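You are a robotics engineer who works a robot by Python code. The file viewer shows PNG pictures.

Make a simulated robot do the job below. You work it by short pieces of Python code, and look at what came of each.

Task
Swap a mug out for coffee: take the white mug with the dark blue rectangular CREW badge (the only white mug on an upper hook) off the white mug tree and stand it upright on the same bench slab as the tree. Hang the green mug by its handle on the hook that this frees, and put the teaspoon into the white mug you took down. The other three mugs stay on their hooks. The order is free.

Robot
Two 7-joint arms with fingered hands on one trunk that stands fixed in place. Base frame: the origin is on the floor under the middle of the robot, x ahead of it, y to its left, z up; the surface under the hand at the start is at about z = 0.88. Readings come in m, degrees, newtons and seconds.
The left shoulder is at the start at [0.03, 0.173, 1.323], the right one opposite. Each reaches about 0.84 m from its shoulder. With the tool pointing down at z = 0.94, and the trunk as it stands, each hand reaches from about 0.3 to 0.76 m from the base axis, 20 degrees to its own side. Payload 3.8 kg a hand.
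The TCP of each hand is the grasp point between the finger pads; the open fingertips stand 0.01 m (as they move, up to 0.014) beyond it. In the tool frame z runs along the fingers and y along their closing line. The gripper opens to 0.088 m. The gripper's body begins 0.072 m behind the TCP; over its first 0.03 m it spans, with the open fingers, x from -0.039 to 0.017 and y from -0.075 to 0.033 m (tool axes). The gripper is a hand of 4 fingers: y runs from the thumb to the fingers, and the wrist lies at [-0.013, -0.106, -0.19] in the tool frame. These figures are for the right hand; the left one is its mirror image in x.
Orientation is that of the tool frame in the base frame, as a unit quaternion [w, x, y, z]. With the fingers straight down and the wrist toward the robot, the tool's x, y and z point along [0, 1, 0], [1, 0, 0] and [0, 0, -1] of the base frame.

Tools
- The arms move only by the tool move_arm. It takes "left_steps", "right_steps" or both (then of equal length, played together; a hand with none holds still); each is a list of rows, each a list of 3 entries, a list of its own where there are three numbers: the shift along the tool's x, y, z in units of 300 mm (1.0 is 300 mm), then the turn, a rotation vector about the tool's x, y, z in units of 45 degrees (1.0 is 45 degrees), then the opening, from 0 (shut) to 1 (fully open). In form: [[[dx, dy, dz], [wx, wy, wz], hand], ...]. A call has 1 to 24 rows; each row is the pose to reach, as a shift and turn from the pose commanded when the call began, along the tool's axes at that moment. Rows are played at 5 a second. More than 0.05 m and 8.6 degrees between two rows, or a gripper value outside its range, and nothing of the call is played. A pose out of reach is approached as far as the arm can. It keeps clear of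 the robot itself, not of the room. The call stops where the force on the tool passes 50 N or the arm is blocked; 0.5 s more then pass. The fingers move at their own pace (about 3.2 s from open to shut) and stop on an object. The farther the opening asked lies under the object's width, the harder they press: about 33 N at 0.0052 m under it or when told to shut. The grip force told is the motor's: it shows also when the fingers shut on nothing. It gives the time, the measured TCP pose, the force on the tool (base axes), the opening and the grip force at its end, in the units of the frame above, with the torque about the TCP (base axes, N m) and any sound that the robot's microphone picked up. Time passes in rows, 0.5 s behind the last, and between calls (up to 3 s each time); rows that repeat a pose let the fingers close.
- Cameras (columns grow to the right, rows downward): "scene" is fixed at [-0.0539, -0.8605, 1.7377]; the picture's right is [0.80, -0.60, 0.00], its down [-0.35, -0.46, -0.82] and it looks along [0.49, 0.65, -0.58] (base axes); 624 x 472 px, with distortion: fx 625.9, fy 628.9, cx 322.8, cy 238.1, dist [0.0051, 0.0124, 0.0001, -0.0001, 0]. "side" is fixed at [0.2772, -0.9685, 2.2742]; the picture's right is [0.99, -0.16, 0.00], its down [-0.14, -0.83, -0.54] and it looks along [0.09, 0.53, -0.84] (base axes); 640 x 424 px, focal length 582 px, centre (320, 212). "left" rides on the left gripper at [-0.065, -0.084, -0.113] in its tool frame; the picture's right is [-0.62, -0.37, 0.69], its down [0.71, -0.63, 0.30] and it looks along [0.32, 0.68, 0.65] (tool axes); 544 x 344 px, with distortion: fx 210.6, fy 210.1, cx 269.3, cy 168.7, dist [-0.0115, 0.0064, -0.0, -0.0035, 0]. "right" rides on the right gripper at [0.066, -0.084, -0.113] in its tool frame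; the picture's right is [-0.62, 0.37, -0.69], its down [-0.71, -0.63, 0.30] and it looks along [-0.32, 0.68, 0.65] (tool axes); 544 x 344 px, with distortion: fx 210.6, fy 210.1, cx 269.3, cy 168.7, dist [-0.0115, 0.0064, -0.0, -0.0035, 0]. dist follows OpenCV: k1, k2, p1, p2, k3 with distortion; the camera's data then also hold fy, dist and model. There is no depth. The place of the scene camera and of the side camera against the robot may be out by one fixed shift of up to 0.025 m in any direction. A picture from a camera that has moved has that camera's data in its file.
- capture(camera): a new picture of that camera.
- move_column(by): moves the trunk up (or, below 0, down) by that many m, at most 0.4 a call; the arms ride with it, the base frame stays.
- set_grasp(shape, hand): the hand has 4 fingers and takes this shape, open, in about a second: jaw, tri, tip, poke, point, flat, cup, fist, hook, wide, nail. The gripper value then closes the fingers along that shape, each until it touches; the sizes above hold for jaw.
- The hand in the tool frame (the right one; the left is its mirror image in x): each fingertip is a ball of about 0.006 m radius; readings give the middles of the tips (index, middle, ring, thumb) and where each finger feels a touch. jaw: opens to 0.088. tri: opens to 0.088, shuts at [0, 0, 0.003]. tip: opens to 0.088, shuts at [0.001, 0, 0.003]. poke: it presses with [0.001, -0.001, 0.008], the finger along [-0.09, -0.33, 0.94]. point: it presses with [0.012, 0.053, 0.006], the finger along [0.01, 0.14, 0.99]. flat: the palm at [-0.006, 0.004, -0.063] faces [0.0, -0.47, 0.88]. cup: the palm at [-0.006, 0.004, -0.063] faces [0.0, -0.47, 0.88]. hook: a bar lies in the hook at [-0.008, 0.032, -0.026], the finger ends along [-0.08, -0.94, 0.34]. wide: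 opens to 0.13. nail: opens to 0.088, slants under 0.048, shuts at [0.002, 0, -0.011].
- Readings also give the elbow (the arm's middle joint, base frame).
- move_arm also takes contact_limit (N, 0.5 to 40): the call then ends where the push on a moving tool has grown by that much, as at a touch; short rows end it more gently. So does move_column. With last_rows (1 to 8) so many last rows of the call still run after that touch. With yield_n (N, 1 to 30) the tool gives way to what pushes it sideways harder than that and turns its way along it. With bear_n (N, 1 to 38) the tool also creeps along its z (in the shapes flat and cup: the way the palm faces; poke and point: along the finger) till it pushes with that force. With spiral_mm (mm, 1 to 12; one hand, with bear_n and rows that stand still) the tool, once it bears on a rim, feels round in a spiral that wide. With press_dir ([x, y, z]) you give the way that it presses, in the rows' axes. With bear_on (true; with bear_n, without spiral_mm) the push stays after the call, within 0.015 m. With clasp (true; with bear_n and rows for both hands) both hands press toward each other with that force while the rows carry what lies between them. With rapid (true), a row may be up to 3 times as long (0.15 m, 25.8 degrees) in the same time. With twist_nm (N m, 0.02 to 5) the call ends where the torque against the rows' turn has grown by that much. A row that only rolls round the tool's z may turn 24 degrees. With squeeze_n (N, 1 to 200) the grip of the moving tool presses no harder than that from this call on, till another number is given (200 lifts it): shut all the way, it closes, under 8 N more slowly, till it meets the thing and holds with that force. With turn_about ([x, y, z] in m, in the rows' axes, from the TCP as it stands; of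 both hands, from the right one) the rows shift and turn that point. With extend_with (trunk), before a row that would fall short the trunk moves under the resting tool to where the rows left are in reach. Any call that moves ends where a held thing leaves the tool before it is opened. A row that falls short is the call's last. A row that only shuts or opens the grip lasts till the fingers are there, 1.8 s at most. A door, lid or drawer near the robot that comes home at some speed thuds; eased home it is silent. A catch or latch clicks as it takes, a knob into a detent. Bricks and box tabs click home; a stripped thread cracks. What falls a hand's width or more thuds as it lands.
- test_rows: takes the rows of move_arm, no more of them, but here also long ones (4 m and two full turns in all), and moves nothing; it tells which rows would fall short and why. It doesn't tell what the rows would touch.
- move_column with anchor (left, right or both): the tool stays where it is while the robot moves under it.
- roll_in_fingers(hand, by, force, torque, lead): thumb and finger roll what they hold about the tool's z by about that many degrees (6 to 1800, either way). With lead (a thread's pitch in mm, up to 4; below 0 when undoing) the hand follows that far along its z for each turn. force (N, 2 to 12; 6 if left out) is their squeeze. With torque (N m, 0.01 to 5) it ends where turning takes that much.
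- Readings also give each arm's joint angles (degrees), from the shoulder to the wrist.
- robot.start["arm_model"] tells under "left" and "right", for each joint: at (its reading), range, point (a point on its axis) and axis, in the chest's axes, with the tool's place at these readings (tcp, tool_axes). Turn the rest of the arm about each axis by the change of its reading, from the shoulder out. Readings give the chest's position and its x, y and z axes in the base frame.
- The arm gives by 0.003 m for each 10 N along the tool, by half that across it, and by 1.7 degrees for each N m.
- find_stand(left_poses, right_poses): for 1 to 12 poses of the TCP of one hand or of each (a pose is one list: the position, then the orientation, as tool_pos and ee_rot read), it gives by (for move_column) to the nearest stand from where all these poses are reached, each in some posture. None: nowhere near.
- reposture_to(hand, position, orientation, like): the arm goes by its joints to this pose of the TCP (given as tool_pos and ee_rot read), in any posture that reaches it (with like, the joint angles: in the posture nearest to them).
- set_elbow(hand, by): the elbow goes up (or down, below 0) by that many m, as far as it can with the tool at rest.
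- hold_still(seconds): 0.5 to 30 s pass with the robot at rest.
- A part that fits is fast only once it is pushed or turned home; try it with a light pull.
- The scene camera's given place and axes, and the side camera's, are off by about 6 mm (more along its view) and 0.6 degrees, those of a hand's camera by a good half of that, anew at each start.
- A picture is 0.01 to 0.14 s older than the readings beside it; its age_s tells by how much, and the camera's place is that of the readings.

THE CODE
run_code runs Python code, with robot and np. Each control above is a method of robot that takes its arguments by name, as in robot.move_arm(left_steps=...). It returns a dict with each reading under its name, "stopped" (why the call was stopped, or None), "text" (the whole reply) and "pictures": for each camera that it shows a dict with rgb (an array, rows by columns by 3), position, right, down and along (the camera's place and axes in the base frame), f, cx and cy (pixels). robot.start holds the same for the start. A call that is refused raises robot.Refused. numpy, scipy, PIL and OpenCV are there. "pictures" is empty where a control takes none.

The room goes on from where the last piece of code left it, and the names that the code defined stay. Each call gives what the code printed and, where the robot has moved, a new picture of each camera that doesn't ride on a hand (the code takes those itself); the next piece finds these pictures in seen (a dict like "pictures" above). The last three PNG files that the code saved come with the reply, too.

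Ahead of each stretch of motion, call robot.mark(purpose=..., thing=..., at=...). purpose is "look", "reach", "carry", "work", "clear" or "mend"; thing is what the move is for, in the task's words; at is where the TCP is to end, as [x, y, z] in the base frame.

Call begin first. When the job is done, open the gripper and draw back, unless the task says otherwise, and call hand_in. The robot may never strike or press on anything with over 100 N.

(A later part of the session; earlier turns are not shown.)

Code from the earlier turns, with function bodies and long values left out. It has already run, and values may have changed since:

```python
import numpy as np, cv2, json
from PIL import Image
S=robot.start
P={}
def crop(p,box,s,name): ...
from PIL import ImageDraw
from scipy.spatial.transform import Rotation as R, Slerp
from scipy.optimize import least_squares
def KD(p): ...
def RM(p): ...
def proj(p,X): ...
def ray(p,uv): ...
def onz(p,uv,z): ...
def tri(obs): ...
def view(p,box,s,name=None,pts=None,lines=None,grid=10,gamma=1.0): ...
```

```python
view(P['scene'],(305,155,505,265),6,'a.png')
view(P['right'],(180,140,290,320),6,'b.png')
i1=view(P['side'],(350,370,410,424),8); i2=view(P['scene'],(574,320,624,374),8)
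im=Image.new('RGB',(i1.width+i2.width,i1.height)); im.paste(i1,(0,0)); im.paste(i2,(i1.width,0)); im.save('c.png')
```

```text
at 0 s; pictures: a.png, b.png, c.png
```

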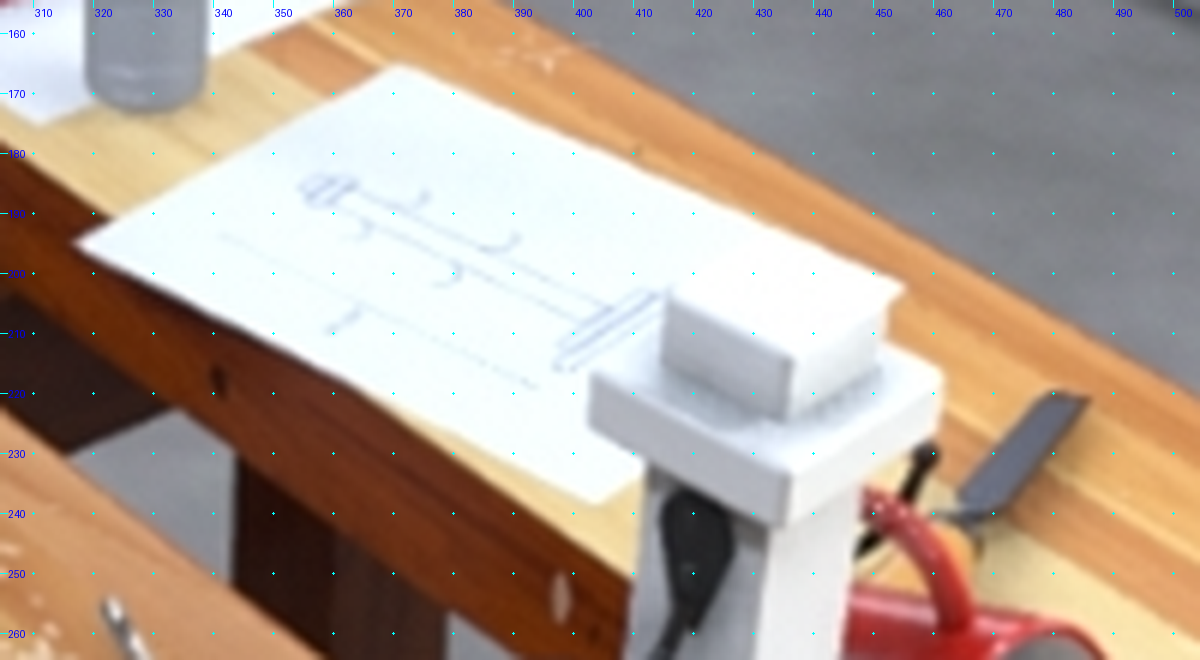

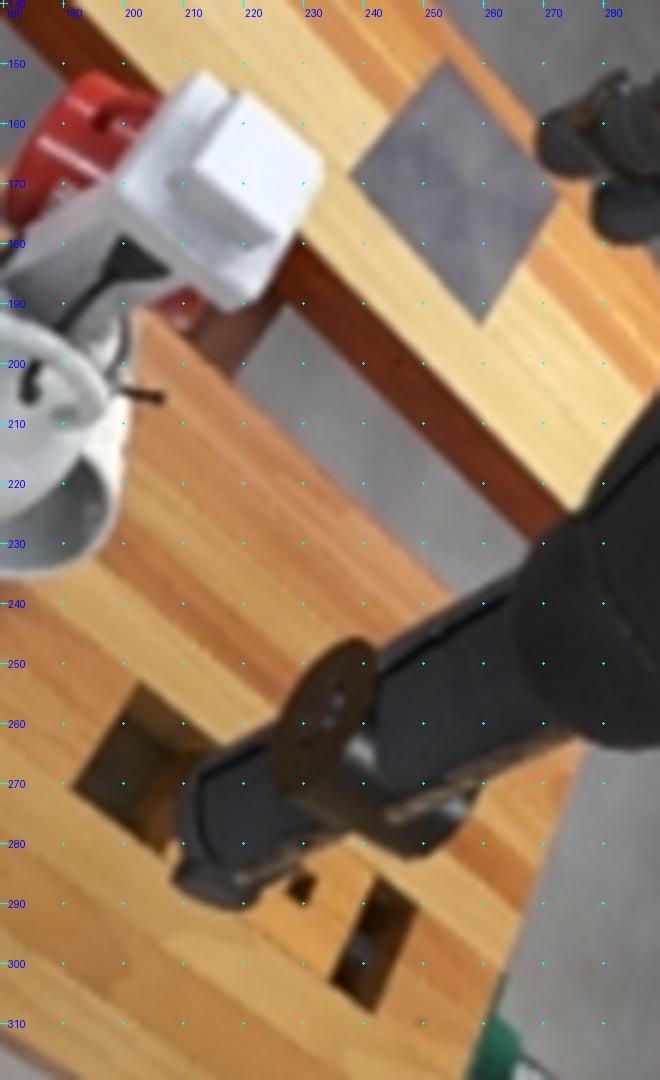

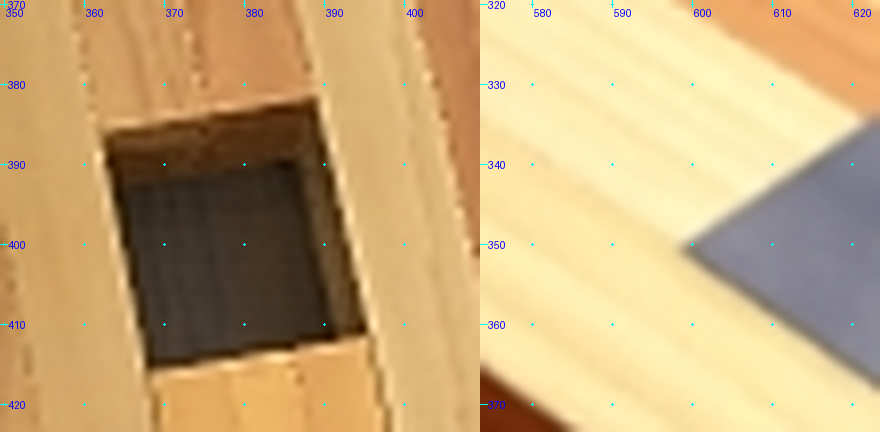

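```python
F={
'paperA':dict(scene=(316.4,195.1),side=(414.2,108.5),right=(54.8,10.2),left=(288.5,220.6)),
'paperB':dict(scene=(371.3,164.8),side=(475.8,92.3),left=(262.6,187.6)),
'paperC':dict(scene=(455.6,202.2),side=(518.7,156.3),right=(174.5,57.8),left=(299.3,134.8)),
'paperD':dict(scene=(403.8,238.7),side=(453.1,175.4),right=(142.4,82.0),left=(334.9,159.3)),
'sandA':dict(scene=(598.3,350.5),side=(525.0,325.4),right=(237.5,168.6),left=(446.3,27.8)),
'sandB':dict(side=(590.5,317.2),right=(253.9,149.0),left=(401.3,17.4)),
'sandC':dict(side=(615.3,381.6),right=(272.6,172.2)),
'sandD':dict(side=(546,390.2),right=(259.6,194)),
'holeA':dict(side=(362.2,386),right=(191.3,270.8)),
'holeB':dict(side=(389.2,381.7),right=(202.5,253)),
'chips':dict(scene=(316.5,340.2),side=(342,233.8),right=(80.7,172.8),left=(484,213.5)),
'speck':dict(scene=(255.7,286.8),side=(326.9,176),left=(405.8,272.3)),
'spot':dict(scene=(398,254.2),side=(445,184.3),right=(136.8,90.3),left=(344,164.5)),
'tip':dict(scene=(394.5,272),side=(356.2,243.8),right=(184.4,205)),
'tipred':dict(scene=(458.7,230.3),side=(420.5,229.3)),
'tipS':dict(scene=(460.8,327.5),side=(396,286.7),right=(205.8,205.8)),
'tipN':dict(side=(375,232),right=(158,170.6),left=(524,105.8)),
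'b1':dict(scene=(333,381.5),side=(332.3,268.8),right=(102,212.5)),
'b2':dict(scene=(420.3,451.5),side=(354.8,337.3),right=(165.5,248.3)),
'b3':dict(scene=(491.7,385.3),side=(428.5,316.7)),
'cap1':dict(scene=(436.3,214),side=(387.5,225.7),right=(225.3,178.8)),
'cap2':dict(scene=(415.3,203.5),side=(381.7,211),right=(211.7,167)),
'spoonend':dict(scene=(322.6,254),side=(385.6,166.6),right=(73.6,85.3),left=(356,213.7)),
'spoontip':dict(scene=(341.8,290.3),side=(379.8,203.8),right=(99.8,127),left=(406.4,195.5)),
}
flat=['paperA','paperB','paperC','paperD','sandA','sandB','sandC','sandD','holeA','holeB','chips','speck']
def adj(p,d):
    # d: shift (camera axes) + rotvec (camera axes)
    q=dict(p); M=RM(p)
    q['position']=np.array(p['position'])+M.T@d[:3]
    M2=R.from_rotvec(d[3:6]).as_matrix()@M
    q['right'],q['down'],q['along']=M2
    return q
cams=['scene','side','left','right']; names=list(F)
X0=np.array([tri([(P[c],uv) for c,uv in F[n].items()])[0] for n in names])
def res(x):
    d=x[:24].reshape(4,6); sh=x[24:27]; z0=x[27]; X=x[28:].reshape(-1,3)
    Q={c:adj(P[c],d[i]) for i,c in enumerate(cams)}
    r=[]
    for n,Xi in zip(names,X):
        for c,uv in F[n].items(): r+=list((proj(Q[c],Xi)[0]-uv)/0.4)
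        if n in flat: r.append((Xi[2]-z0)/0.001)
    for i,c in enumerate(cams):
        if i<2:
            r+=list((d[i,:3]-RM(P[c])@sh)/np.array([.003,.003,.006])); r+=list(d[i,3:]/np.radians(.4))
        else:
            r+=list(d[i,:3]/np.array([.0018,.0018,.003])); r+=list(d[i,3:]/np.radians(.22))
    r+=list(sh/0.012); r.append((z0-.88)/.005)
    return np.array(r)
sol=least_squares(res,np.r_[np.zeros(27),.88,X0.ravel()],loss='soft_l1',x_scale=0.01)
x=sol.x; D={c:x[:24].reshape(4,6)[i] for i,c in enumerate(cams)}
np.set_printoptions(precision=4,suppress=True,linewidth=160)
for c in cams: print(c,D[c][:3],np.degrees(D[c][3:]))
print(x[24:28])
Q={c:adj(P[c],D[c]) for c in cams}
XX=dict(zip(names,x[28:].reshape(-1,3)))
for n in names: print(n,XX[n],[np.round(proj(Q[c],XX[n])[0]-uv,1).tolist() for c,uv in F[n].items()])
```

```text
scene [0.0055 0.0065 0.0041] [ 0.4232 -0.2696 -0.213 ]
side [0.0024 0.0086 0.0043] [ 0.1645  0.5664 -0.3655]
left [0.0005 0.0012 0.0031] [-0.0095  0.0721  0.0955]
right [ 0.0019 -0.0001 -0.0015] [-0.1705 -0.2056 -0.0662]
[ 0.0024 -0.0049 -0.0071  0.8803]
paperA [0.7648 0.2354 0.8804] [[0.3, 0.1], [0.0, 0.2], [-0.0, -0.3], [0.1, 0.4]]
paperB [0.979  0.2705 0.8804] [[-0.3, 0.2], [0.2, -0.2], [0.1, -0.2]]
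paperC [ 1.0244 -0.0033  0.8801] [[0.1, 0.0], [-0.1, -0.1], [0.2, -0.0], [-0.0, 0.0]]
paperD [ 0.8121 -0.0386  0.8802] [[-0.2, -0.1], [0.1, 0.0], [0.1, 0.0], [0.0, -0.1]]
sandA [ 0.8567 -0.5169  0.8803] [[0.1, -0.1], [-0.1, 0.0], [-0.2, 0.2], [-0.1, -0.0]]
sandB [ 1.0256 -0.5241  0.8803] [[-0.2, 0.3], [0.1, -0.2], [-0.2, -0.0]]
sandC [ 1.018 -0.686  0.88 ] [[-0.0, -0.2], [0.5, 0.2]]
sandD [ 0.8495 -0.6785  0.8803] [[0.1, -0.0], [-0.1, 0.1]]
holeA [ 0.4259 -0.5976  0.8805] [[0.2, 0.1], [-0.3, 0.0]]
holeB [ 0.4904 -0.5978  0.8801] [[-0.2, 0.0], [0.2, -0.2]]
chips [ 0.4551 -0.1789  0.8804] [[0.0, -0.1], [0.2, 0.1], [0.0, 0.2], [-0.0, 0.2]]
speck [0.4467 0.0232 0.8801] [[0.0, -0.0], [-0.1, -0.1], [0.0, -0.1]]
spot [ 0.7916 -0.0447  0.8485] [[-0.0, -0.1], [0.2, 0.1], [-0.0, 0.0], [0.1, 0.1]]
tip [ 0.4417 -0.3817  1.1818] [[-0.1, -0.1], [0.0, 0.3], [-0.0, -0.0]]
tipred [ 0.5849 -0.3694  1.1844] [[0.2, 0.2], [-0.2, -0.5]]
tipS [ 0.5234 -0.4477  1.079 ] [[-0.1, -0.1], [0.1, 0.1], [0.0, 0.0]]
tipN [ 0.5079 -0.3007  1.0792] [[0.3, -0.1], [0.2, -0.1], [0.1, 0.2]]
b1 [ 0.408  -0.2891  0.8971] [[-0.3, -0.0], [-0.0, 0.2], [0.2, -0.2]]
b2 [ 0.4297 -0.4817  0.8972] [[0.1, 0.1], [-0.1, -0.2], [0.1, -0.1]]
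b3 [ 0.622  -0.4597  0.895 ] [[-0.0, -0.0], [0.0, 0.1]]
cap1 [ 0.5004 -0.3933  1.2605] [[-0.1, 0.1], [0.1, -0.1], [0.2, -0.0]]
cap2 [ 0.4961 -0.3576  1.2612] [[0.2, -0.1], [-0.1, 0.0], [-0.2, 0.0]]
spoonend [0.6237 0.0245 0.8838] [[-0.0, 0.1], [0.1, -0.1], [-0.0, -0.1], [0.1, -0.1]]
spoontip [ 0.5752 -0.1059  0.8918] [[0.3, 0.0], [-0.4, -0.1], [-0.9, 0.5], [-0.3, -0.9]]
at 0 s; pictures: none, as the robot has not moved
```

```python
def avgcap(c,n=6):
    ims=[];
    for i in range(n):
        p=robot.capture(camera=c)['pictures'][c]; ims.append(p['rgb'].astype(float))
    p=dict(p); p['rgb']=np.mean(ims,0).round().astype(np.uint8); return p
def cap(c,n=1):
    p=avgcap(c,n); q=adj(p,D[c]); q['raw']=p; return q
Q={c:cap(c,4) for c in cams}
view(Q['scene'],(345,230,445,355),10,'a.png',gamma=1.5)
view(Q['side'],(332,222,392,288),18,'b.png',gamma=1.5)
view(Q['right'],(135,170,212,235),15,'c.png',gamma=1.5)
```

```text
at 0 s; pictures: a.png, b.png, c.png
```

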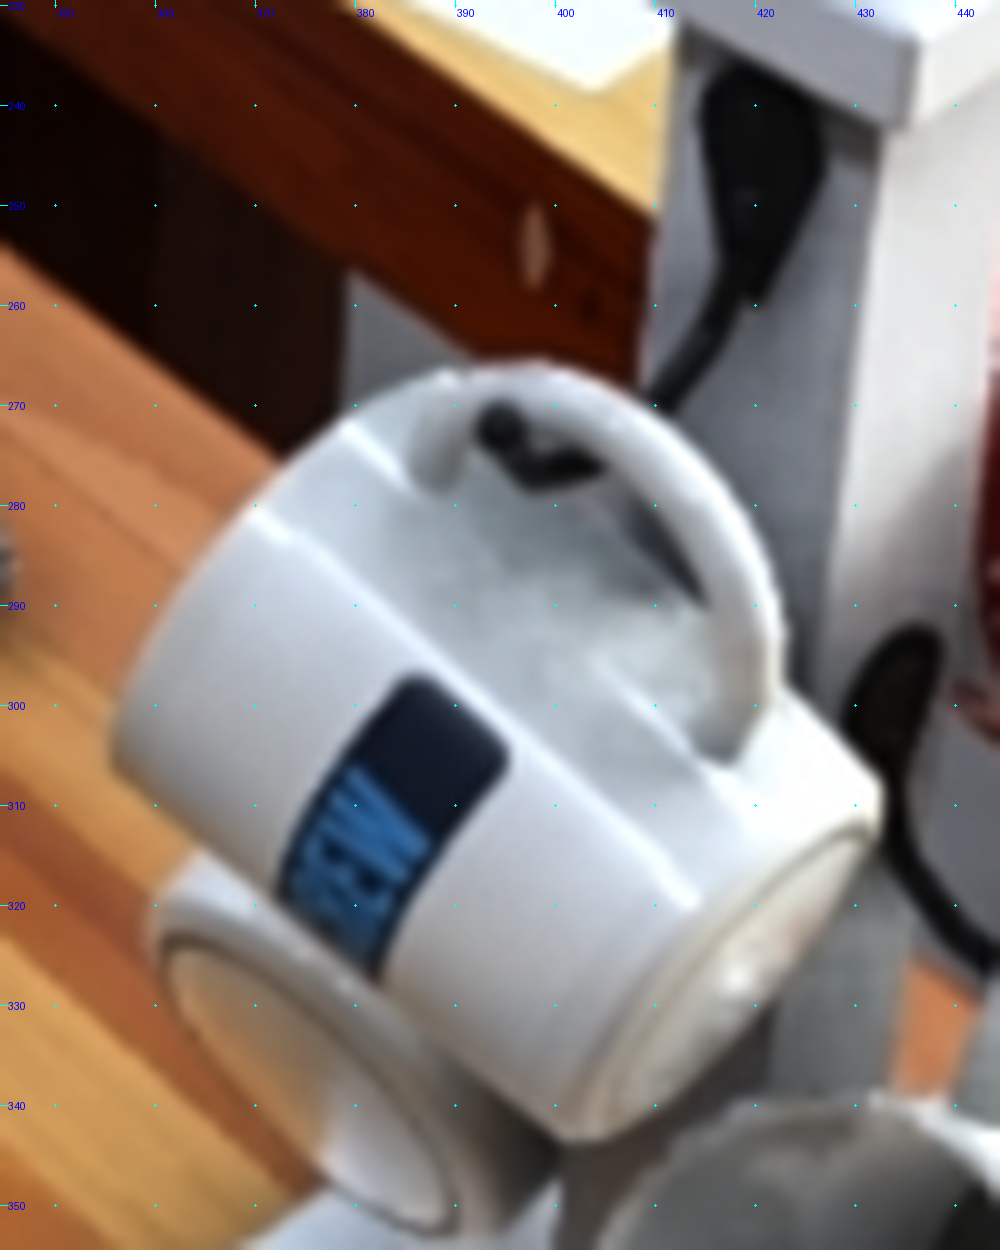

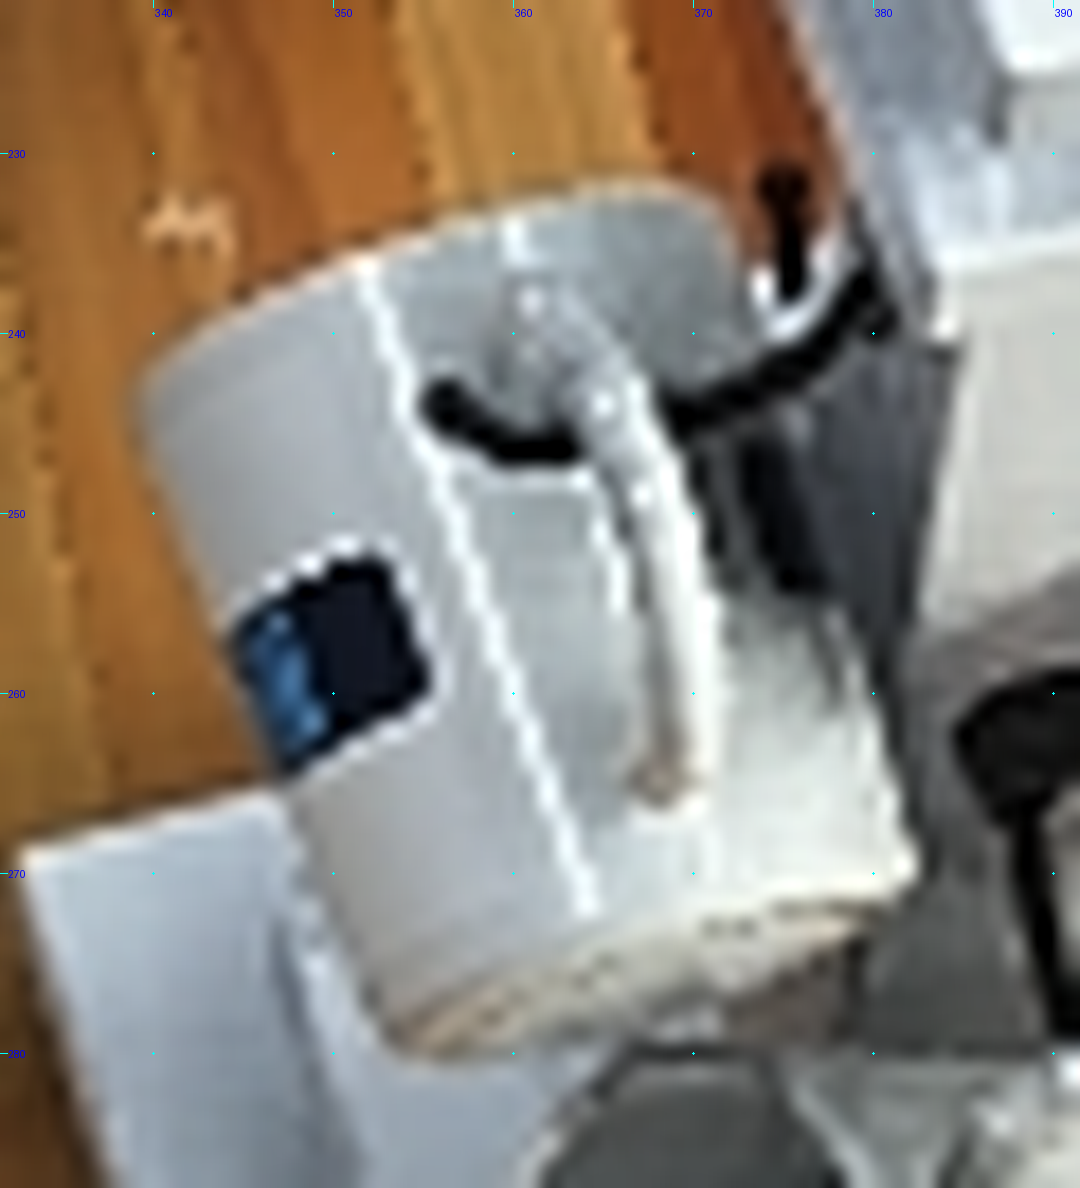

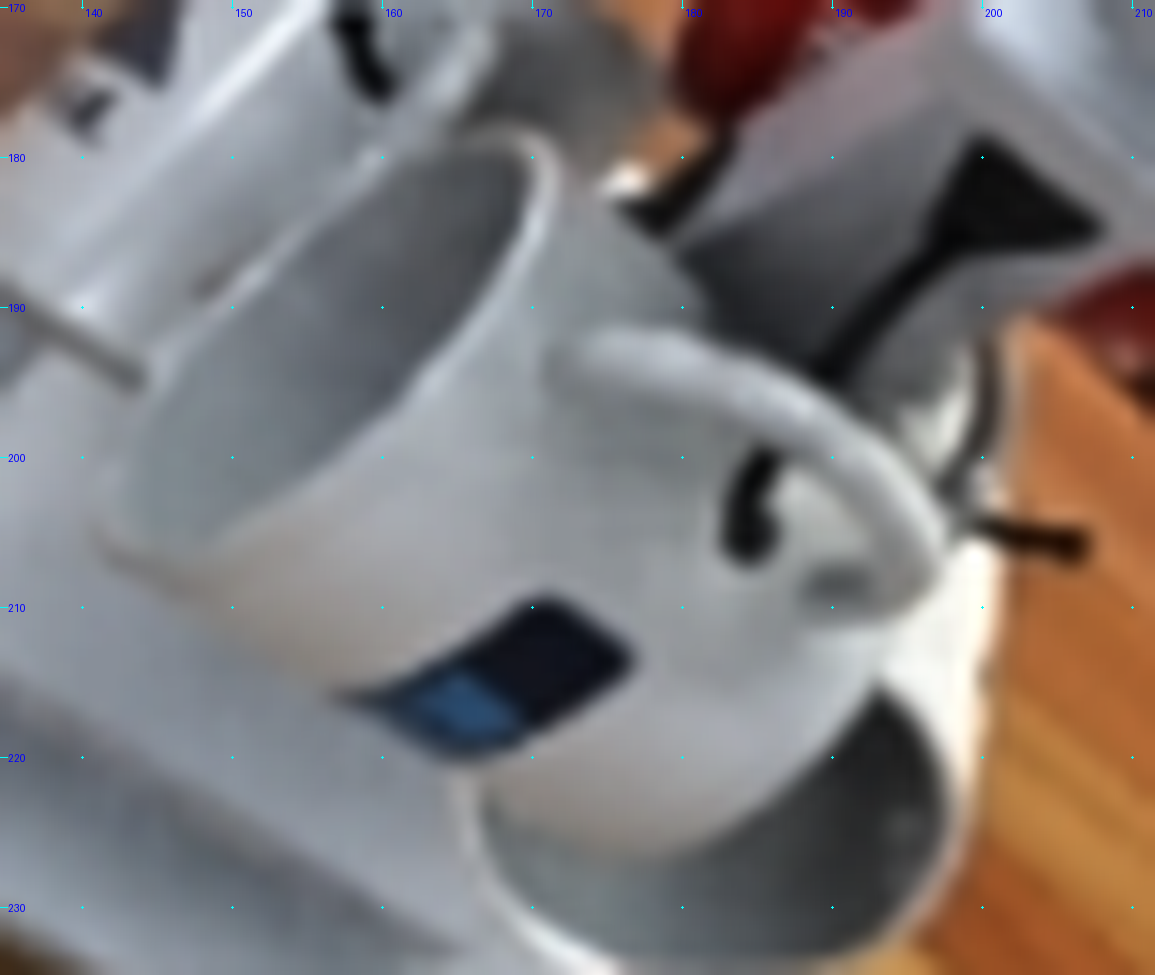

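```python
def c2p(pts,x0,y0,s): return np.array(pts,float)/s+np.array([x0,y0])-0.5
def unit(v): v=np.array(v,float); return v/np.linalg.norm(v)
def circ(c,a,r,n=73):
    a=unit(a); e1=unit(np.cross(a,[1,0,0] if abs(a[0])<.9 else [0,1,0])); e2=np.cross(a,e1)
    t=np.linspace(0,2*np.pi,n); return np.array(c)+r*(np.outer(np.cos(t),e1)+np.outer(np.sin(t),e2))
def mugpts(b,a,r,h,ch=0.003):
    a=unit(a); return np.vstack([circ(b,a,r-ch),circ(b+a*ch,a,r),circ(b+a*(h-.0012),a,r),circ(b+a*h,a,r-.0012)])
def sil_res(p,pts3,uv):
    q=proj(p,pts3).astype(np.float32); H=cv2.convexHull(q)
    return [cv2.pointPolygonTest(H,(float(u),float(v)),True) for u,v in uv]
def curve_res(p,pts3,uv):
    q=proj(p,pts3); A=q[:-1];B=q[1:]; out=[]
    for w in uv:
        t=np.clip(((w-A)*(B-A)).sum(1)/(((B-A)**2).sum(1)+1e-12),0,1); out.append(np.linalg.norm(A+t[:,None]*(B-A)-w,axis=1).min())
    return out
silW={'scene':c2p([(110,750),(135,660),(190,565),(280,465),(360,405),(430,372),(150,812),(200,850),(480,1085),(560,1138),(882,800),(830,730)],345,230,10),
'side':c2p([(135,405),(240,305),(360,248),(500,205),(640,180),(715,205),(200,560),(260,720),(370,1010),(450,1065),(915,870),(880,730)],332,222,18),
'right':c2p([(95,540),(200,620),(320,690),(520,825),(650,858),(780,795),(870,690),(690,285),(520,125),(400,150),(240,280)],135,170,15)}
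rimW=c2p([(545,190),(490,300),(400,405),(300,490)],135,170,15)
def ax(az,el): return np.array([np.cos(el)*np.cos(az),np.cos(el)*np.sin(az),np.sin(el)])
def f(x):
    a=ax(x[3],x[4]); m=mugpts(x[:3],a,x[5],x[6]); r=[]
    for c,uv in silW.items(): r+=sil_res(Q[c],m,uv)
    r+=curve_res(Q['right'],circ(x[:3]+a*x[6],a,x[5]-.002),rimW)
    return r
s=least_squares(f,[.46,-.42,1.10,1.7,.5,.04,.095],diff_step=1e-4,x_scale=[.01,.01,.01,.1,.1,.01,.01]); print(s.x,np.degrees(s.x[3:5]),np.round(s.fun,1))
Wb=s.x[:3];Wa=ax(*s.x[3:5]);Wr,Wh=s.x[5:7]
print('rim centre',Wb+Wa*Wh)
silG={'scene':c2p([(138,590),(150,720),(170,860),(210,940),(320,976),(430,950),(495,870),(500,700),(492,550),(430,480),(330,458),(240,478)],220,235,8),
'side':c2p([(128,490),(140,610),(155,700),(210,758),(290,777),(370,752),(415,680),(424,490),(385,400),(290,360),(175,400)],280,155,10),
'left':c2p([(772,800),(810,720),(920,682),(1050,705),(1150,770),(1100,1028),(980,1005),(880,952),(800,880),(1190,1003)],344,130,6),
'right':c2p([(100,896),(200,915),(270,970),(283,1040),(240,1130),(130,1172),(10,910)],0,0,6)}
rimG={'scene':c2p([(180,662),(290,695),(400,672),(470,612)],220,235,8),'side':c2p([(165,568),(260,607),(370,578)],280,155,10),'right':c2p([(20,1110),(100,1117),(200,1092),(262,1045)],0,0,6)}
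def f(x):
    b=np.array([x[0],x[1],.8803]);a=np.array([0,0,1.]); m=mugpts(b,a,x[2],x[3]); r=[]
    for c,uv in silG.items(): r+=sil_res(Q[c],m,uv)
    for c,uv in rimG.items(): r+=curve_res(Q[c],circ(b+a*(x[3]-.001),a,x[2]-.0015),uv)
    return r
s=least_squares(f,[.36,-.13,.04,.095],diff_step=1e-4,x_scale=.01); print(s.x,np.round(s.fun,1))
Gb=np.array([s.x[0],s.x[1],.8803]);Gr,Gh=s.x[2:4]
# hook in its vertical plane
TC=(XX['b1']+XX['b3'])/2; yaw=np.arctan2(*(XX['b3']-XX['b2'])[[1,0]]); print(TC,np.degrees(yaw), np.degrees(np.arctan2(*(XX['b1']-XX['b2'])[[1,0]])))
U=np.array([-np.cos(yaw),-np.sin(yaw),0]); V=np.array([-np.sin(yaw),np.cos(yaw),0]); Z=np.array([0,0,1.])
def onplane(p,uv,pt,n):
    o,d=ray(p,uv); return o+d*((pt-o)@n)/(d@n)
TC0=np.array([TC[0],TC[1],0])
def loc(X): X=np.array(X)-TC0; return np.array([X@U,X@V,X@Z]).T
print('tip',loc(XX['tip']),loc(XX['tipred']),loc(XX['tipS']),loc(XX['tipN']),loc(XX['cap1']),loc(XX['cap2']))
for c,uv in [('side',c2p([(445,403),(500,445),(560,448),(680,418),(760,385),(820,340),(865,280)],332,222,18)),('scene',c2p([(502,427),(530,472),(590,466),(660,400),(705,345),(735,280)],345,230,10))]:
    for w in uv: print(c,loc(onplane(Q[c],w,XX['tip'],V)))
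print('W',loc(Wb),loc(Wb+Wa*Wh))
```

```text
[ 0.4655 -0.413   1.0894  1.7451  0.3064  0.0382  0.0895] [99.9845 17.5528] [-0.1  0.2 -0.5 -0.5 -0.  -0.3 -1.7 -1.1  0.7  0.5 -0.1  1.5  0.1 -0.2 -0.4 -0.3 -0.1 -0.6  0.7  0.9  1.3 -0.8  0.1  0.8 -0.3 -0.4  0.3  0.3  0.2 -0.2  0.1
  0.  -0.8  0.   1.   1.4  0.5  0.2  0.3]
rim centre [ 0.4507 -0.3289  1.1164]
[ 0.369  -0.1216  0.0395  0.0918] [-0.2 -0.3  0.3  0.5  0.4  0.4  0.9 -0.3 -0.5 -0.4 -0.3  0.1 -0.   0.1  0.4  0.5  0.4  0.3  1.   0.  -0.2 -0.5  0.   0.1  0.3 -0.5 -0.9  0.3 -0.7  0.3  0.9
  0.1 -0.5  0.  -0.2 -0.3 -0.9  1.1  1.1  0.6  0.7  0.4  0.   0.2  0.3  0.1  0.2  0.2  0.2  0.2  0.2]
[ 0.515  -0.3744  0.8961] 6.509703449198967 96.43864752984008
tip [0.0736 0.0011 1.1818] [-0.07   -0.0029  1.1844] [-0.     -0.0738  1.079 ] [-0.0013  0.074   1.0792] [ 0.0166 -0.0172  1.2605] [0.0169 0.0188 1.2612]
side [0.0737 0.0011 1.183 ]
side [0.0662 0.0011 1.169 ]
side [0.0585 0.0011 1.1644]
side [0.0433 0.0011 1.1642]
side [0.0334 0.0011 1.1673]
side [0.0263 0.0011 1.1747]
side [0.0216 0.0011 1.1868]
scene [0.073  0.0011 1.1808]
scene [0.0657 0.0011 1.1687]
scene [0.0519 0.0011 1.162 ]
scene [0.0368 0.0011 1.1657]
scene [0.0273 0.0011 1.1706]
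scene [0.0217 0.0011 1.1794]
W [ 0.0535 -0.0327  1.0894] [0.0587 0.0524 1.1164]
at 0 s; pictures: none, as the robot has not moved
```

```python
from scipy.spatial import ConvexHull
def sil_res(p,pts3,uv):
    q=proj(p,pts3); E=ConvexHull(q).equations
    return list((np.array(uv)@E[:,:2].T+E[:,2]).max(1))
def f(x):
    a=ax(x[3],x[4]); m=mugpts(x[:3],a,x[5],x[6]); r=[]
    for c,uv in silW.items(): r+=sil_res(Q[c],m,uv)
    r+=curve_res(Q['right'],circ(x[:3]+a*(x[6]-.001),a,x[5]-.002),rimW)
    return r
s=least_squares(f,[.46,-.42,1.10,1.7,.5,.04,.095],x_scale=[.01,.01,.01,.1,.1,.01,.01]); print(s.x,np.degrees(s.x[3:5]),np.round(s.fun,1))
Wb=s.x[:3];Wa=ax(*s.x[3:5]);Wr,Wh=s.x[5:7]
print('W',loc(Wb),loc(Wb+Wa*Wh))
def f(x):
    b=np.array([x[0],x[1],.8803]);a=np.array([0,0,1.]); m=mugpts(b,a,x[2],x[3]); r=[]
    for c,uv in silG.items(): r+=sil_res(Q[c],m,uv)
    for c,uv in rimG.items(): r+=curve_res(Q[c],circ(b+a*(x[3]-.001),a,x[2]-.0015),uv)
    return r
s=least_squares(f,[.36,-.13,.04,.095],x_scale=.01); print(s.x,np.round(s.fun,1))
Gb=np.array([s.x[0],s.x[1],.8803]);Gr,Gh=s.x[2:4]
def hstack(ims,name):
    im=Image.new('RGB',(sum(i.width for i in ims),max(i.height for i in ims))); x=0
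    for i in ims: im.paste(i,(x,0)); x+=i.width
    im.save(name)
L=[circ(Wb+Wa*.003,Wa,Wr),circ(Wb+Wa*Wh,Wa,Wr)]
hstack([view(Q['scene'],(345,250,445,355),6,lines=L),view(Q['side'],(332,222,392,288),9,lines=L),view(Q['right'],(135,170,212,235),8,lines=L)],'a.png')
L=[circ(Gb+Z*.003,Z,Gr),circ(Gb+Z*Gh,Z,Gr)]
hstack([view(Q['scene'],(225,280,295,365),8,lines=L),view(Q['side'],(285,180,330,240),12,lines=L),view(Q['left'],(455,235,544,310),8,lines=L)],'b.png')
```

```text
[ 0.4655 -0.4131  1.0897  1.7404  0.2943  0.0381  0.0894] [99.7175 16.8607] [ 0.1 -0.2  0.4  0.4 -0.   0.5  1.6  1.  -0.6 -0.6  0.1 -1.5 -0.1  0.1  0.3  0.2  0.1  0.6 -0.6 -0.9 -1.3  0.7 -0.2 -0.8  0.3  0.4 -0.2 -0.3 -0.2  0.3 -0.1
 -0.   0.8 -0.  -0.9  1.2  0.4  0.1  0.2]
W [ 0.0536 -0.0328  1.0897] [0.0584 0.0526 1.1156]
[ 0.369  -0.1216  0.0395  0.0918] [ 0.2  0.3 -0.3 -0.5 -0.4 -0.4 -0.9  0.3  0.5  0.4  0.3 -0.1  0.  -0.1 -0.4 -0.5 -0.4 -0.3 -1.  -0.   0.2  0.5 -0.  -0.1 -0.2  0.5  0.9 -0.3  0.7 -0.3 -0.9
 -0.1  0.5 -0.   0.2  0.3  0.9 -1.1 -1.1 -0.6  0.7  0.4  0.   0.2  0.3  0.1  0.2  0.2  0.2  0.2  0.2]
at 0 s; pictures: a.png, b.png
```

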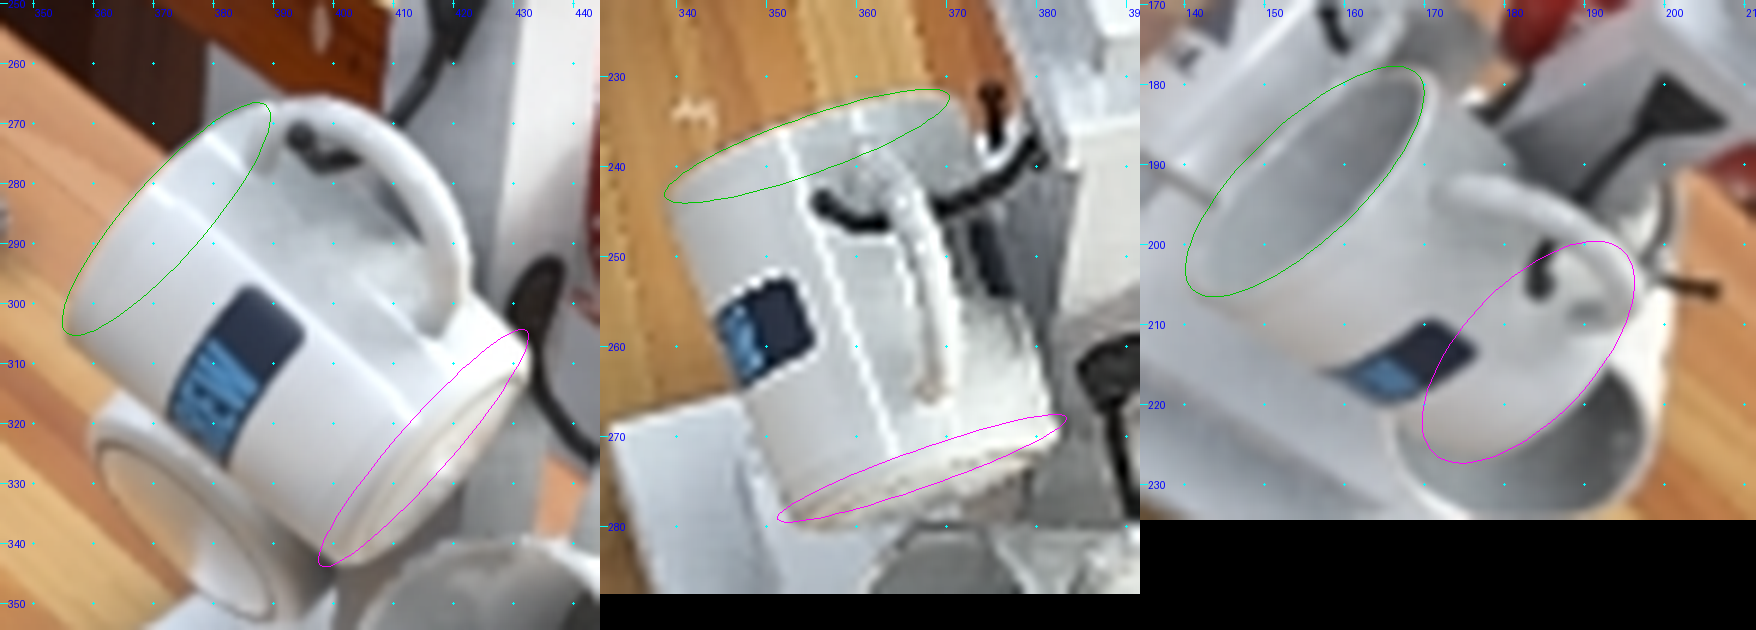

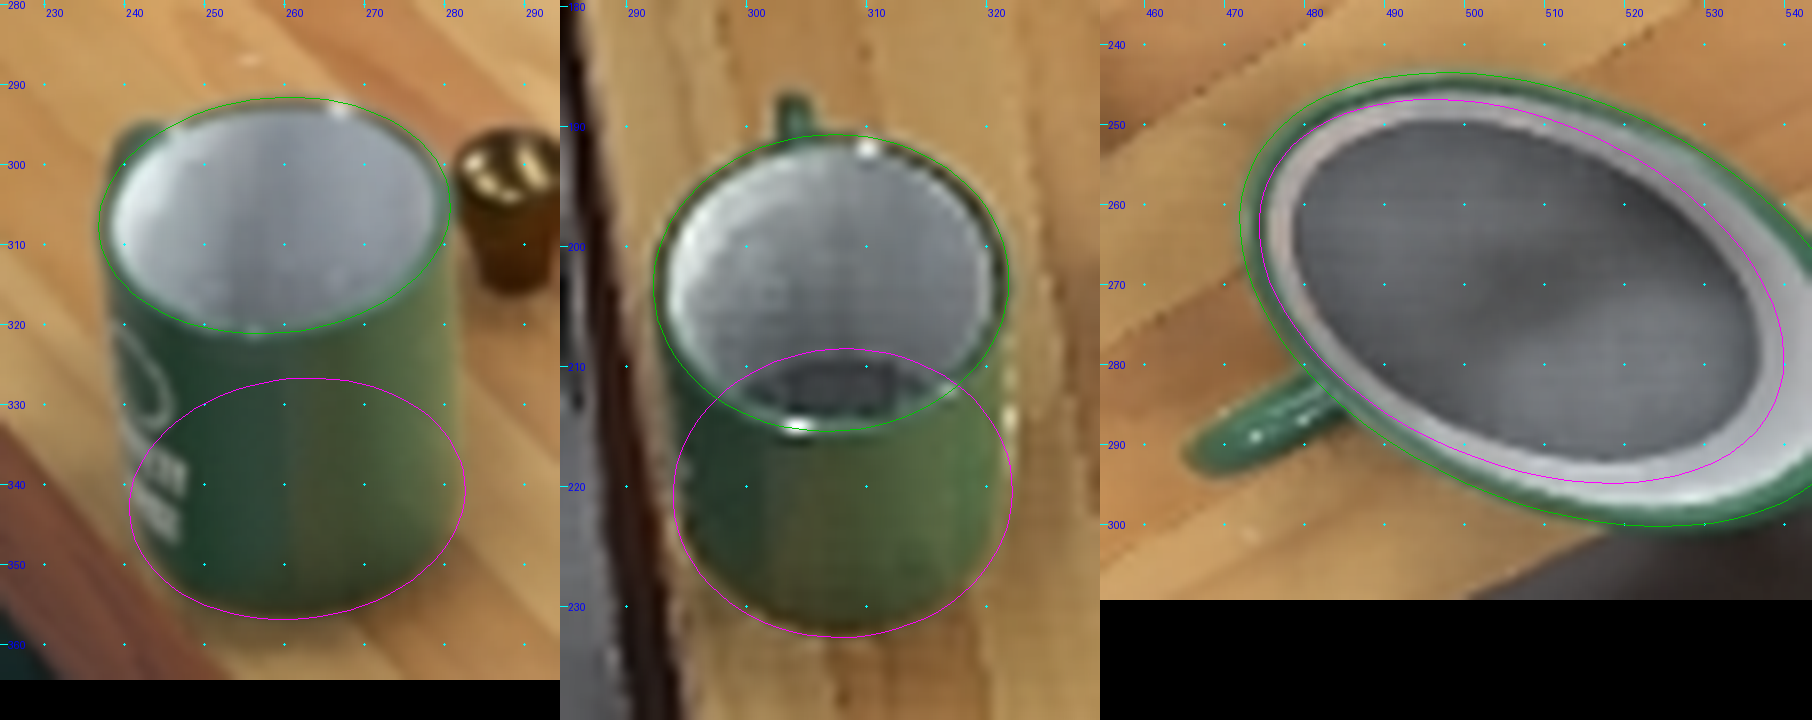

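```python
def q2R(q): return R.from_quat([q[1],q[2],q[3],q[0]]).as_matrix()
def R2q(M): q=R.from_matrix(M).as_quat(); return [q[3],q[0],q[1],q[2]]
last=S
def pose(h,r=None):
    r=r or last; return np.array(r[h+'_tool_pos']),q2R(r[h+'_ee_rot'])
def tips(h,r=None):
    r=r or last; p,M=pose(h,r); return p+np.array(r[h+'_fingertips'])@M.T
def gridlines(h,x=0):
    p,M=pose(h); L=[]
    for z in [0,-.02,-.04,-.06,-.08]: L.append(p+np.array([[x,-.06,z],[x,.06,z]])@M.T)
    for y in [-.04,0,.04]: L.append(p+np.array([[x,y,0],[x,y,-.08]])@M.T)
    return L
view(Q['scene'],(225,0,405,105),7,'a.png',pts=np.vstack([tips('right'),tips('left')]),lines=gridlines('right'),gamma=.6)
view(Q['side'],(230,80,360,180),9,'b.png',pts=tips('right'),lines=gridlines('right'),gamma=.6)
view(Q['right'],(190,110,460,320),5,'c.png',pts=tips('right'),lines=gridlines('right'),gamma=.6)
```

```text
at 0 s; pictures: a.png, b.png, c.png
```

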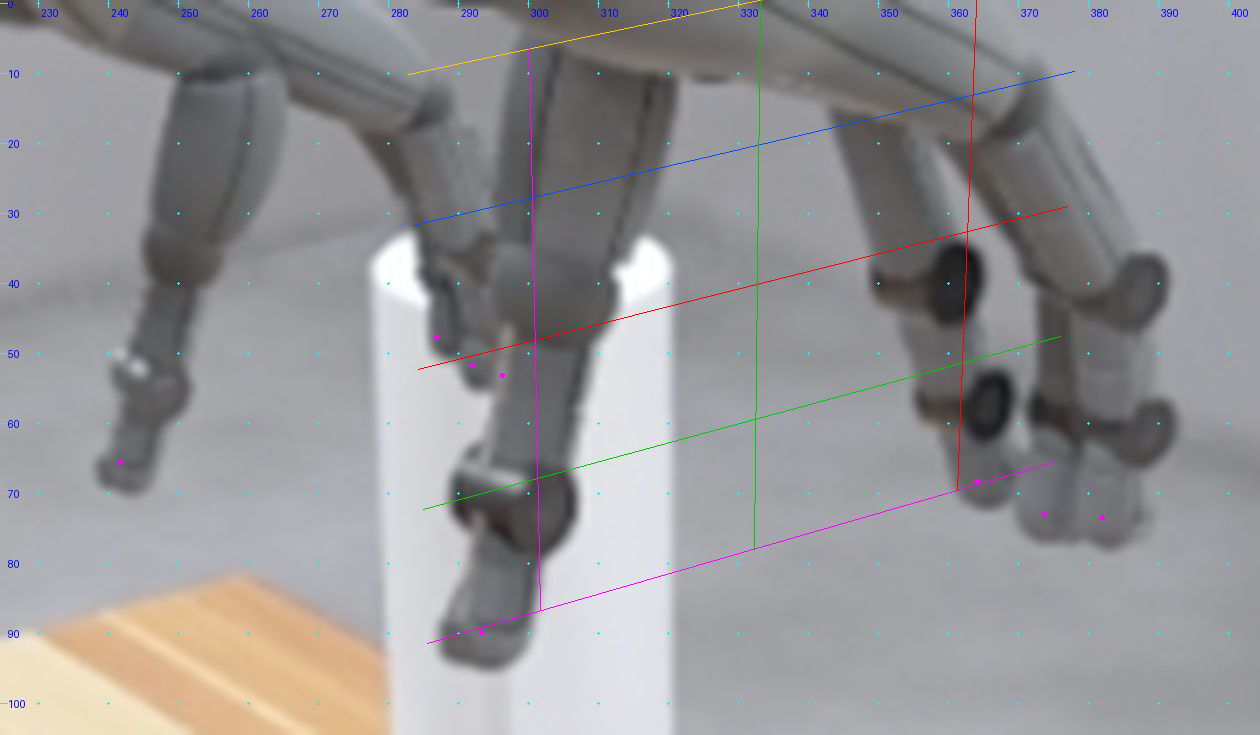

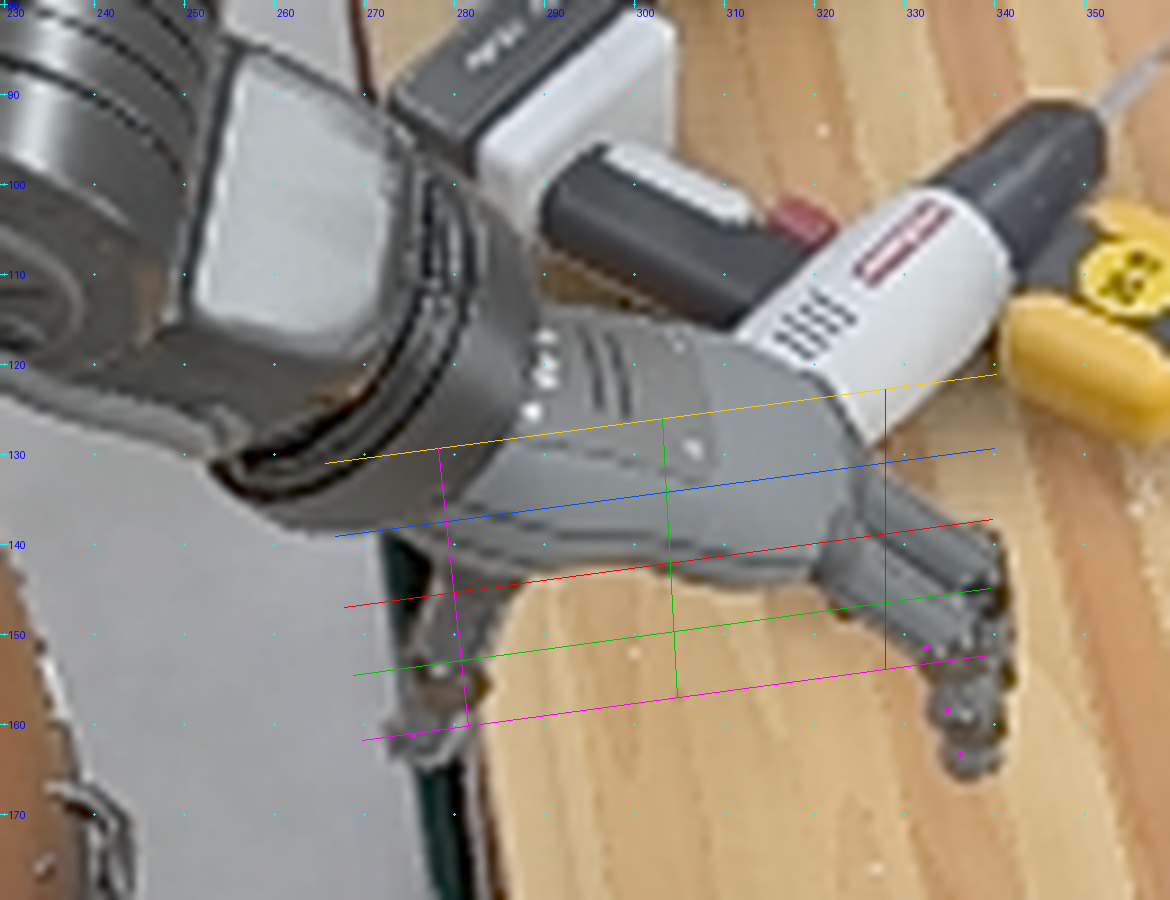

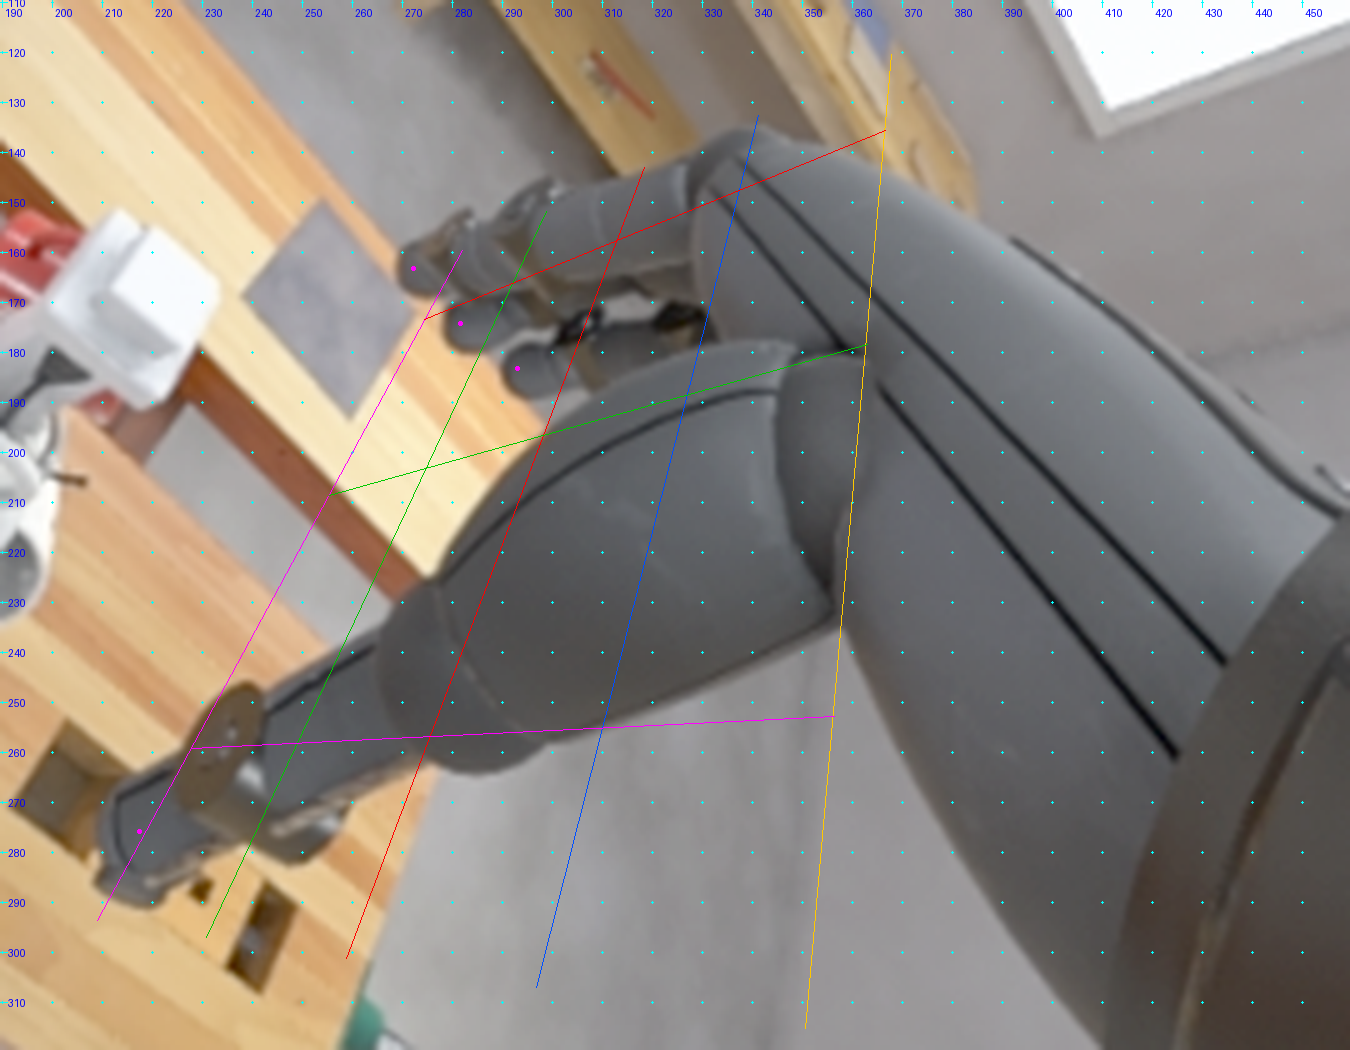

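```python
def mugpts(b,a,r,h,ch=0.006):
    a=unit(a); return np.vstack([circ(b,a,r-ch),circ(b+a*ch*.35,a,r-ch*.4),circ(b+a*ch*1.2,a,r),circ(b+a*(h-.0015),a,r),circ(b+a*h,a,r-.0015)])
def f(x):
    a=ax(x[3],x[4]); m=mugpts(x[:3],a,x[5],x[6],x[7]); r=[]
    for c,uv in silW.items(): r+=sil_res(Q[c],m,uv)
    r+=curve_res(Q['right'],circ(x[:3]+a*(x[6]-.001),a,x[5]-.002),rimW)
    return r
s=least_squares(f,[.46,-.42,1.10,1.7,.3,.04,.095,.006],x_scale=[.01,.01,.01,.1,.1,.01,.01,.01]); print(s.x,np.degrees(s.x[3:5]),np.round(s.fun,1))
Wb=s.x[:3];Wa=ax(*s.x[3:5]);Wr,Wh,Wch=s.x[5:8]
print('W',loc(Wb),loc(Wb+Wa*Wh))
def f(x):
    b=np.array([x[0],x[1],.8803]);a=np.array([0,0,1.]); m=mugpts(b,a,x[2],x[3],x[4]); r=[]
    for c,uv in silG.items(): r+=sil_res(Q[c],m,uv)
    for c,uv in rimG.items(): r+=curve_res(Q[c],circ(b+a*(x[3]-.001),a,x[2]-.0015),uv)
    return r
s=least_squares(f,[.36,-.13,.04,.095,.006],x_scale=.01); print(s.x,np.round(s.fun,1))
Gb=np.array([s.x[0],s.x[1],.8803]);Gr,Gh,Gch=s.x[2:5]
hW={'scene':c2p([(436,470),(450,420),(520,385),(600,405),(670,460),(725,540),(750,620),(745,690),(720,745)],345,230,10),
'side':c2p([(560,320),(605,390),(650,480),(680,600),(683,700),(668,775)],332,222,18),
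'right':c2p([(580,362),(660,358),(750,385),(830,430),(890,490),(915,550),(890,595),(840,590)],135,170,15)}
def hcurve(r,z1,z2,out,e,n=41):
    t=np.linspace(0,np.pi,n); c=np.cos(t); s_=np.abs(np.sin(t))
    return np.c_[r+out*s_**e,0*t,(z1+z2)/2+(z2-z1)/2*np.sign(c)*np.abs(c)**e]
def mugframe(a,roll):
    h=unit(Z-a*(Z@a)); h=R.from_rotvec(a*roll).apply(h); return np.c_[h,np.cross(a,h),a]
def f(x):
    M=mugframe(Wa,x[0]); C=Wb+hcurve(Wr,*x[1:5])@M.T; r=[]
    for c,uv in hW.items(): r+=curve_res(Q[c],C,uv)
    return r
s=least_squares(f,[0,.02,.075,.03,.9],x_scale=[.1,.01,.01,.01,.1]); print(s.x,np.round(s.fun,1))
WM=mugframe(Wa,s.x[0]); WH=s.x[1:5]; C=Wb+hcurve(Wr,*WH)@WM.T; print(loc(C)[::3])
hookUZ=np.array([[.020,1.192],[.022,1.181],[.027,1.172],[.035,1.166],[.044,1.163],[.052,1.1625],[.059,1.1642],[.066,1.169],[.0705,1.1755],[.0736,1.1818]])
HK=TC0+np.outer(hookUZ[:,0],U)+np.outer(hookUZ[:,1],Z)+V*.0008
L=[circ(Wb+Wa*.008,Wa,Wr),circ(Wb+Wa*Wh,Wa,Wr),C,HK]
hstack([view(Q['scene'],(345,250,445,355),6,lines=L),view(Q['side'],(332,222,392,288),9,lines=L),view(Q['right'],(135,170,212,235),8,lines=L)],'a.png')
for z in [.93,.945,.96]:
    for c,uv in [('left',(467,291.3)),('left',(483,284)),('side',(304,188.3))]:
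        X=onz(Q[c],uv,z)-Gb; print(z,c,X,np.degrees(np.arctan2(X[1],X[0])))
```

```text
[ 0.4659 -0.4179  1.0881  1.7335  0.2954  0.0384  0.0945  0.0116] [99.3232 16.9253] [ 0.1 -0.3  0.3  0.4  0.   0.5  1.5  0.9 -0.9  0.2  0.1 -1.5 -0.1  0.   0.3  0.2  0.2  0.4 -0.7 -1.  -0.8 -0.3  0.3 -0.8  0.3  0.4 -0.4 -0.5  0.2  0.3 -0.1
 -0.1  0.7  0.  -0.9  1.1  0.3  0.1  0.2]
W [ 0.0537 -0.0376  1.0881] [0.0582 0.0527 1.1156]
[ 0.3688 -0.1219  0.0396  0.0923  0.0067] [ 0.1  0.3 -0.4  0.5  0.2  0.2 -0.4  0.2  0.3  0.4  0.3 -0.2 -0.1 -0.2 -0.2  0.1  0.1  0.3 -0.8 -0.1  0.2  0.5 -0.   0.  -0.3  0.3  0.5 -0.7  0.5 -0.3 -0.8
  0.   0.1  0.   0.2  0.1  0.7 -1.  -0.8 -0.5  0.7  0.4  0.   0.3  0.2  0.   0.1  0.   0.   0.5  0.1]
[0.0374 0.0214 0.0803 0.0345 0.8799] [1.1 0.5 0.3 0.1 0.  0.5 0.3 0.  1.6 0.1 0.  0.5 0.2 0.3 0.1 0.  0.5 0.5 0.3 0.2 0.6 0.7 0.2]
[[ 0.0555  0.028   1.1482]
 [ 0.055   0.0246  1.1571]
 [ 0.0545  0.0203  1.1638]
 [ 0.054   0.0152  1.1689]
 [ 0.0535  0.0092  1.1723]
 [ 0.0531  0.0027  1.174 ]
 [ 0.0526 -0.0045  1.1739]
 [ 0.0522 -0.013   1.1716]
 [ 0.0519 -0.0197  1.1681]
 [ 0.0518 -0.0247  1.1634]
 [ 0.0518 -0.0282  1.1576]
 [ 0.0519 -0.0302  1.1508]
 [ 0.0522 -0.0306  1.1431]
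 [ 0.0526 -0.0292  1.1346]]
0.93 left [0.0005 0.0708 0.0497] 89.58412271503175
0.93 left [-0.0013  0.0424  0.0497] 91.79204367831953
0.93 side [0.0019 0.078  0.0497] 88.58742481603697
0.945 left [0.0009 0.0693 0.0647] 89.27241371694889
0.945 left [-0.0009  0.0416  0.0647] 91.25490050996031
0.945 side [0.0009 0.0675 0.0647] 89.24533564637154
0.96 left [0.0012 0.0677 0.0797] 88.94671110782525
0.96 left [-0.0005  0.0409  0.0797] 90.6972773040167
0.96 side [-0.0001  0.0571  0.0797] 90.14410425462727
at 0 s; pictures: a.png
```

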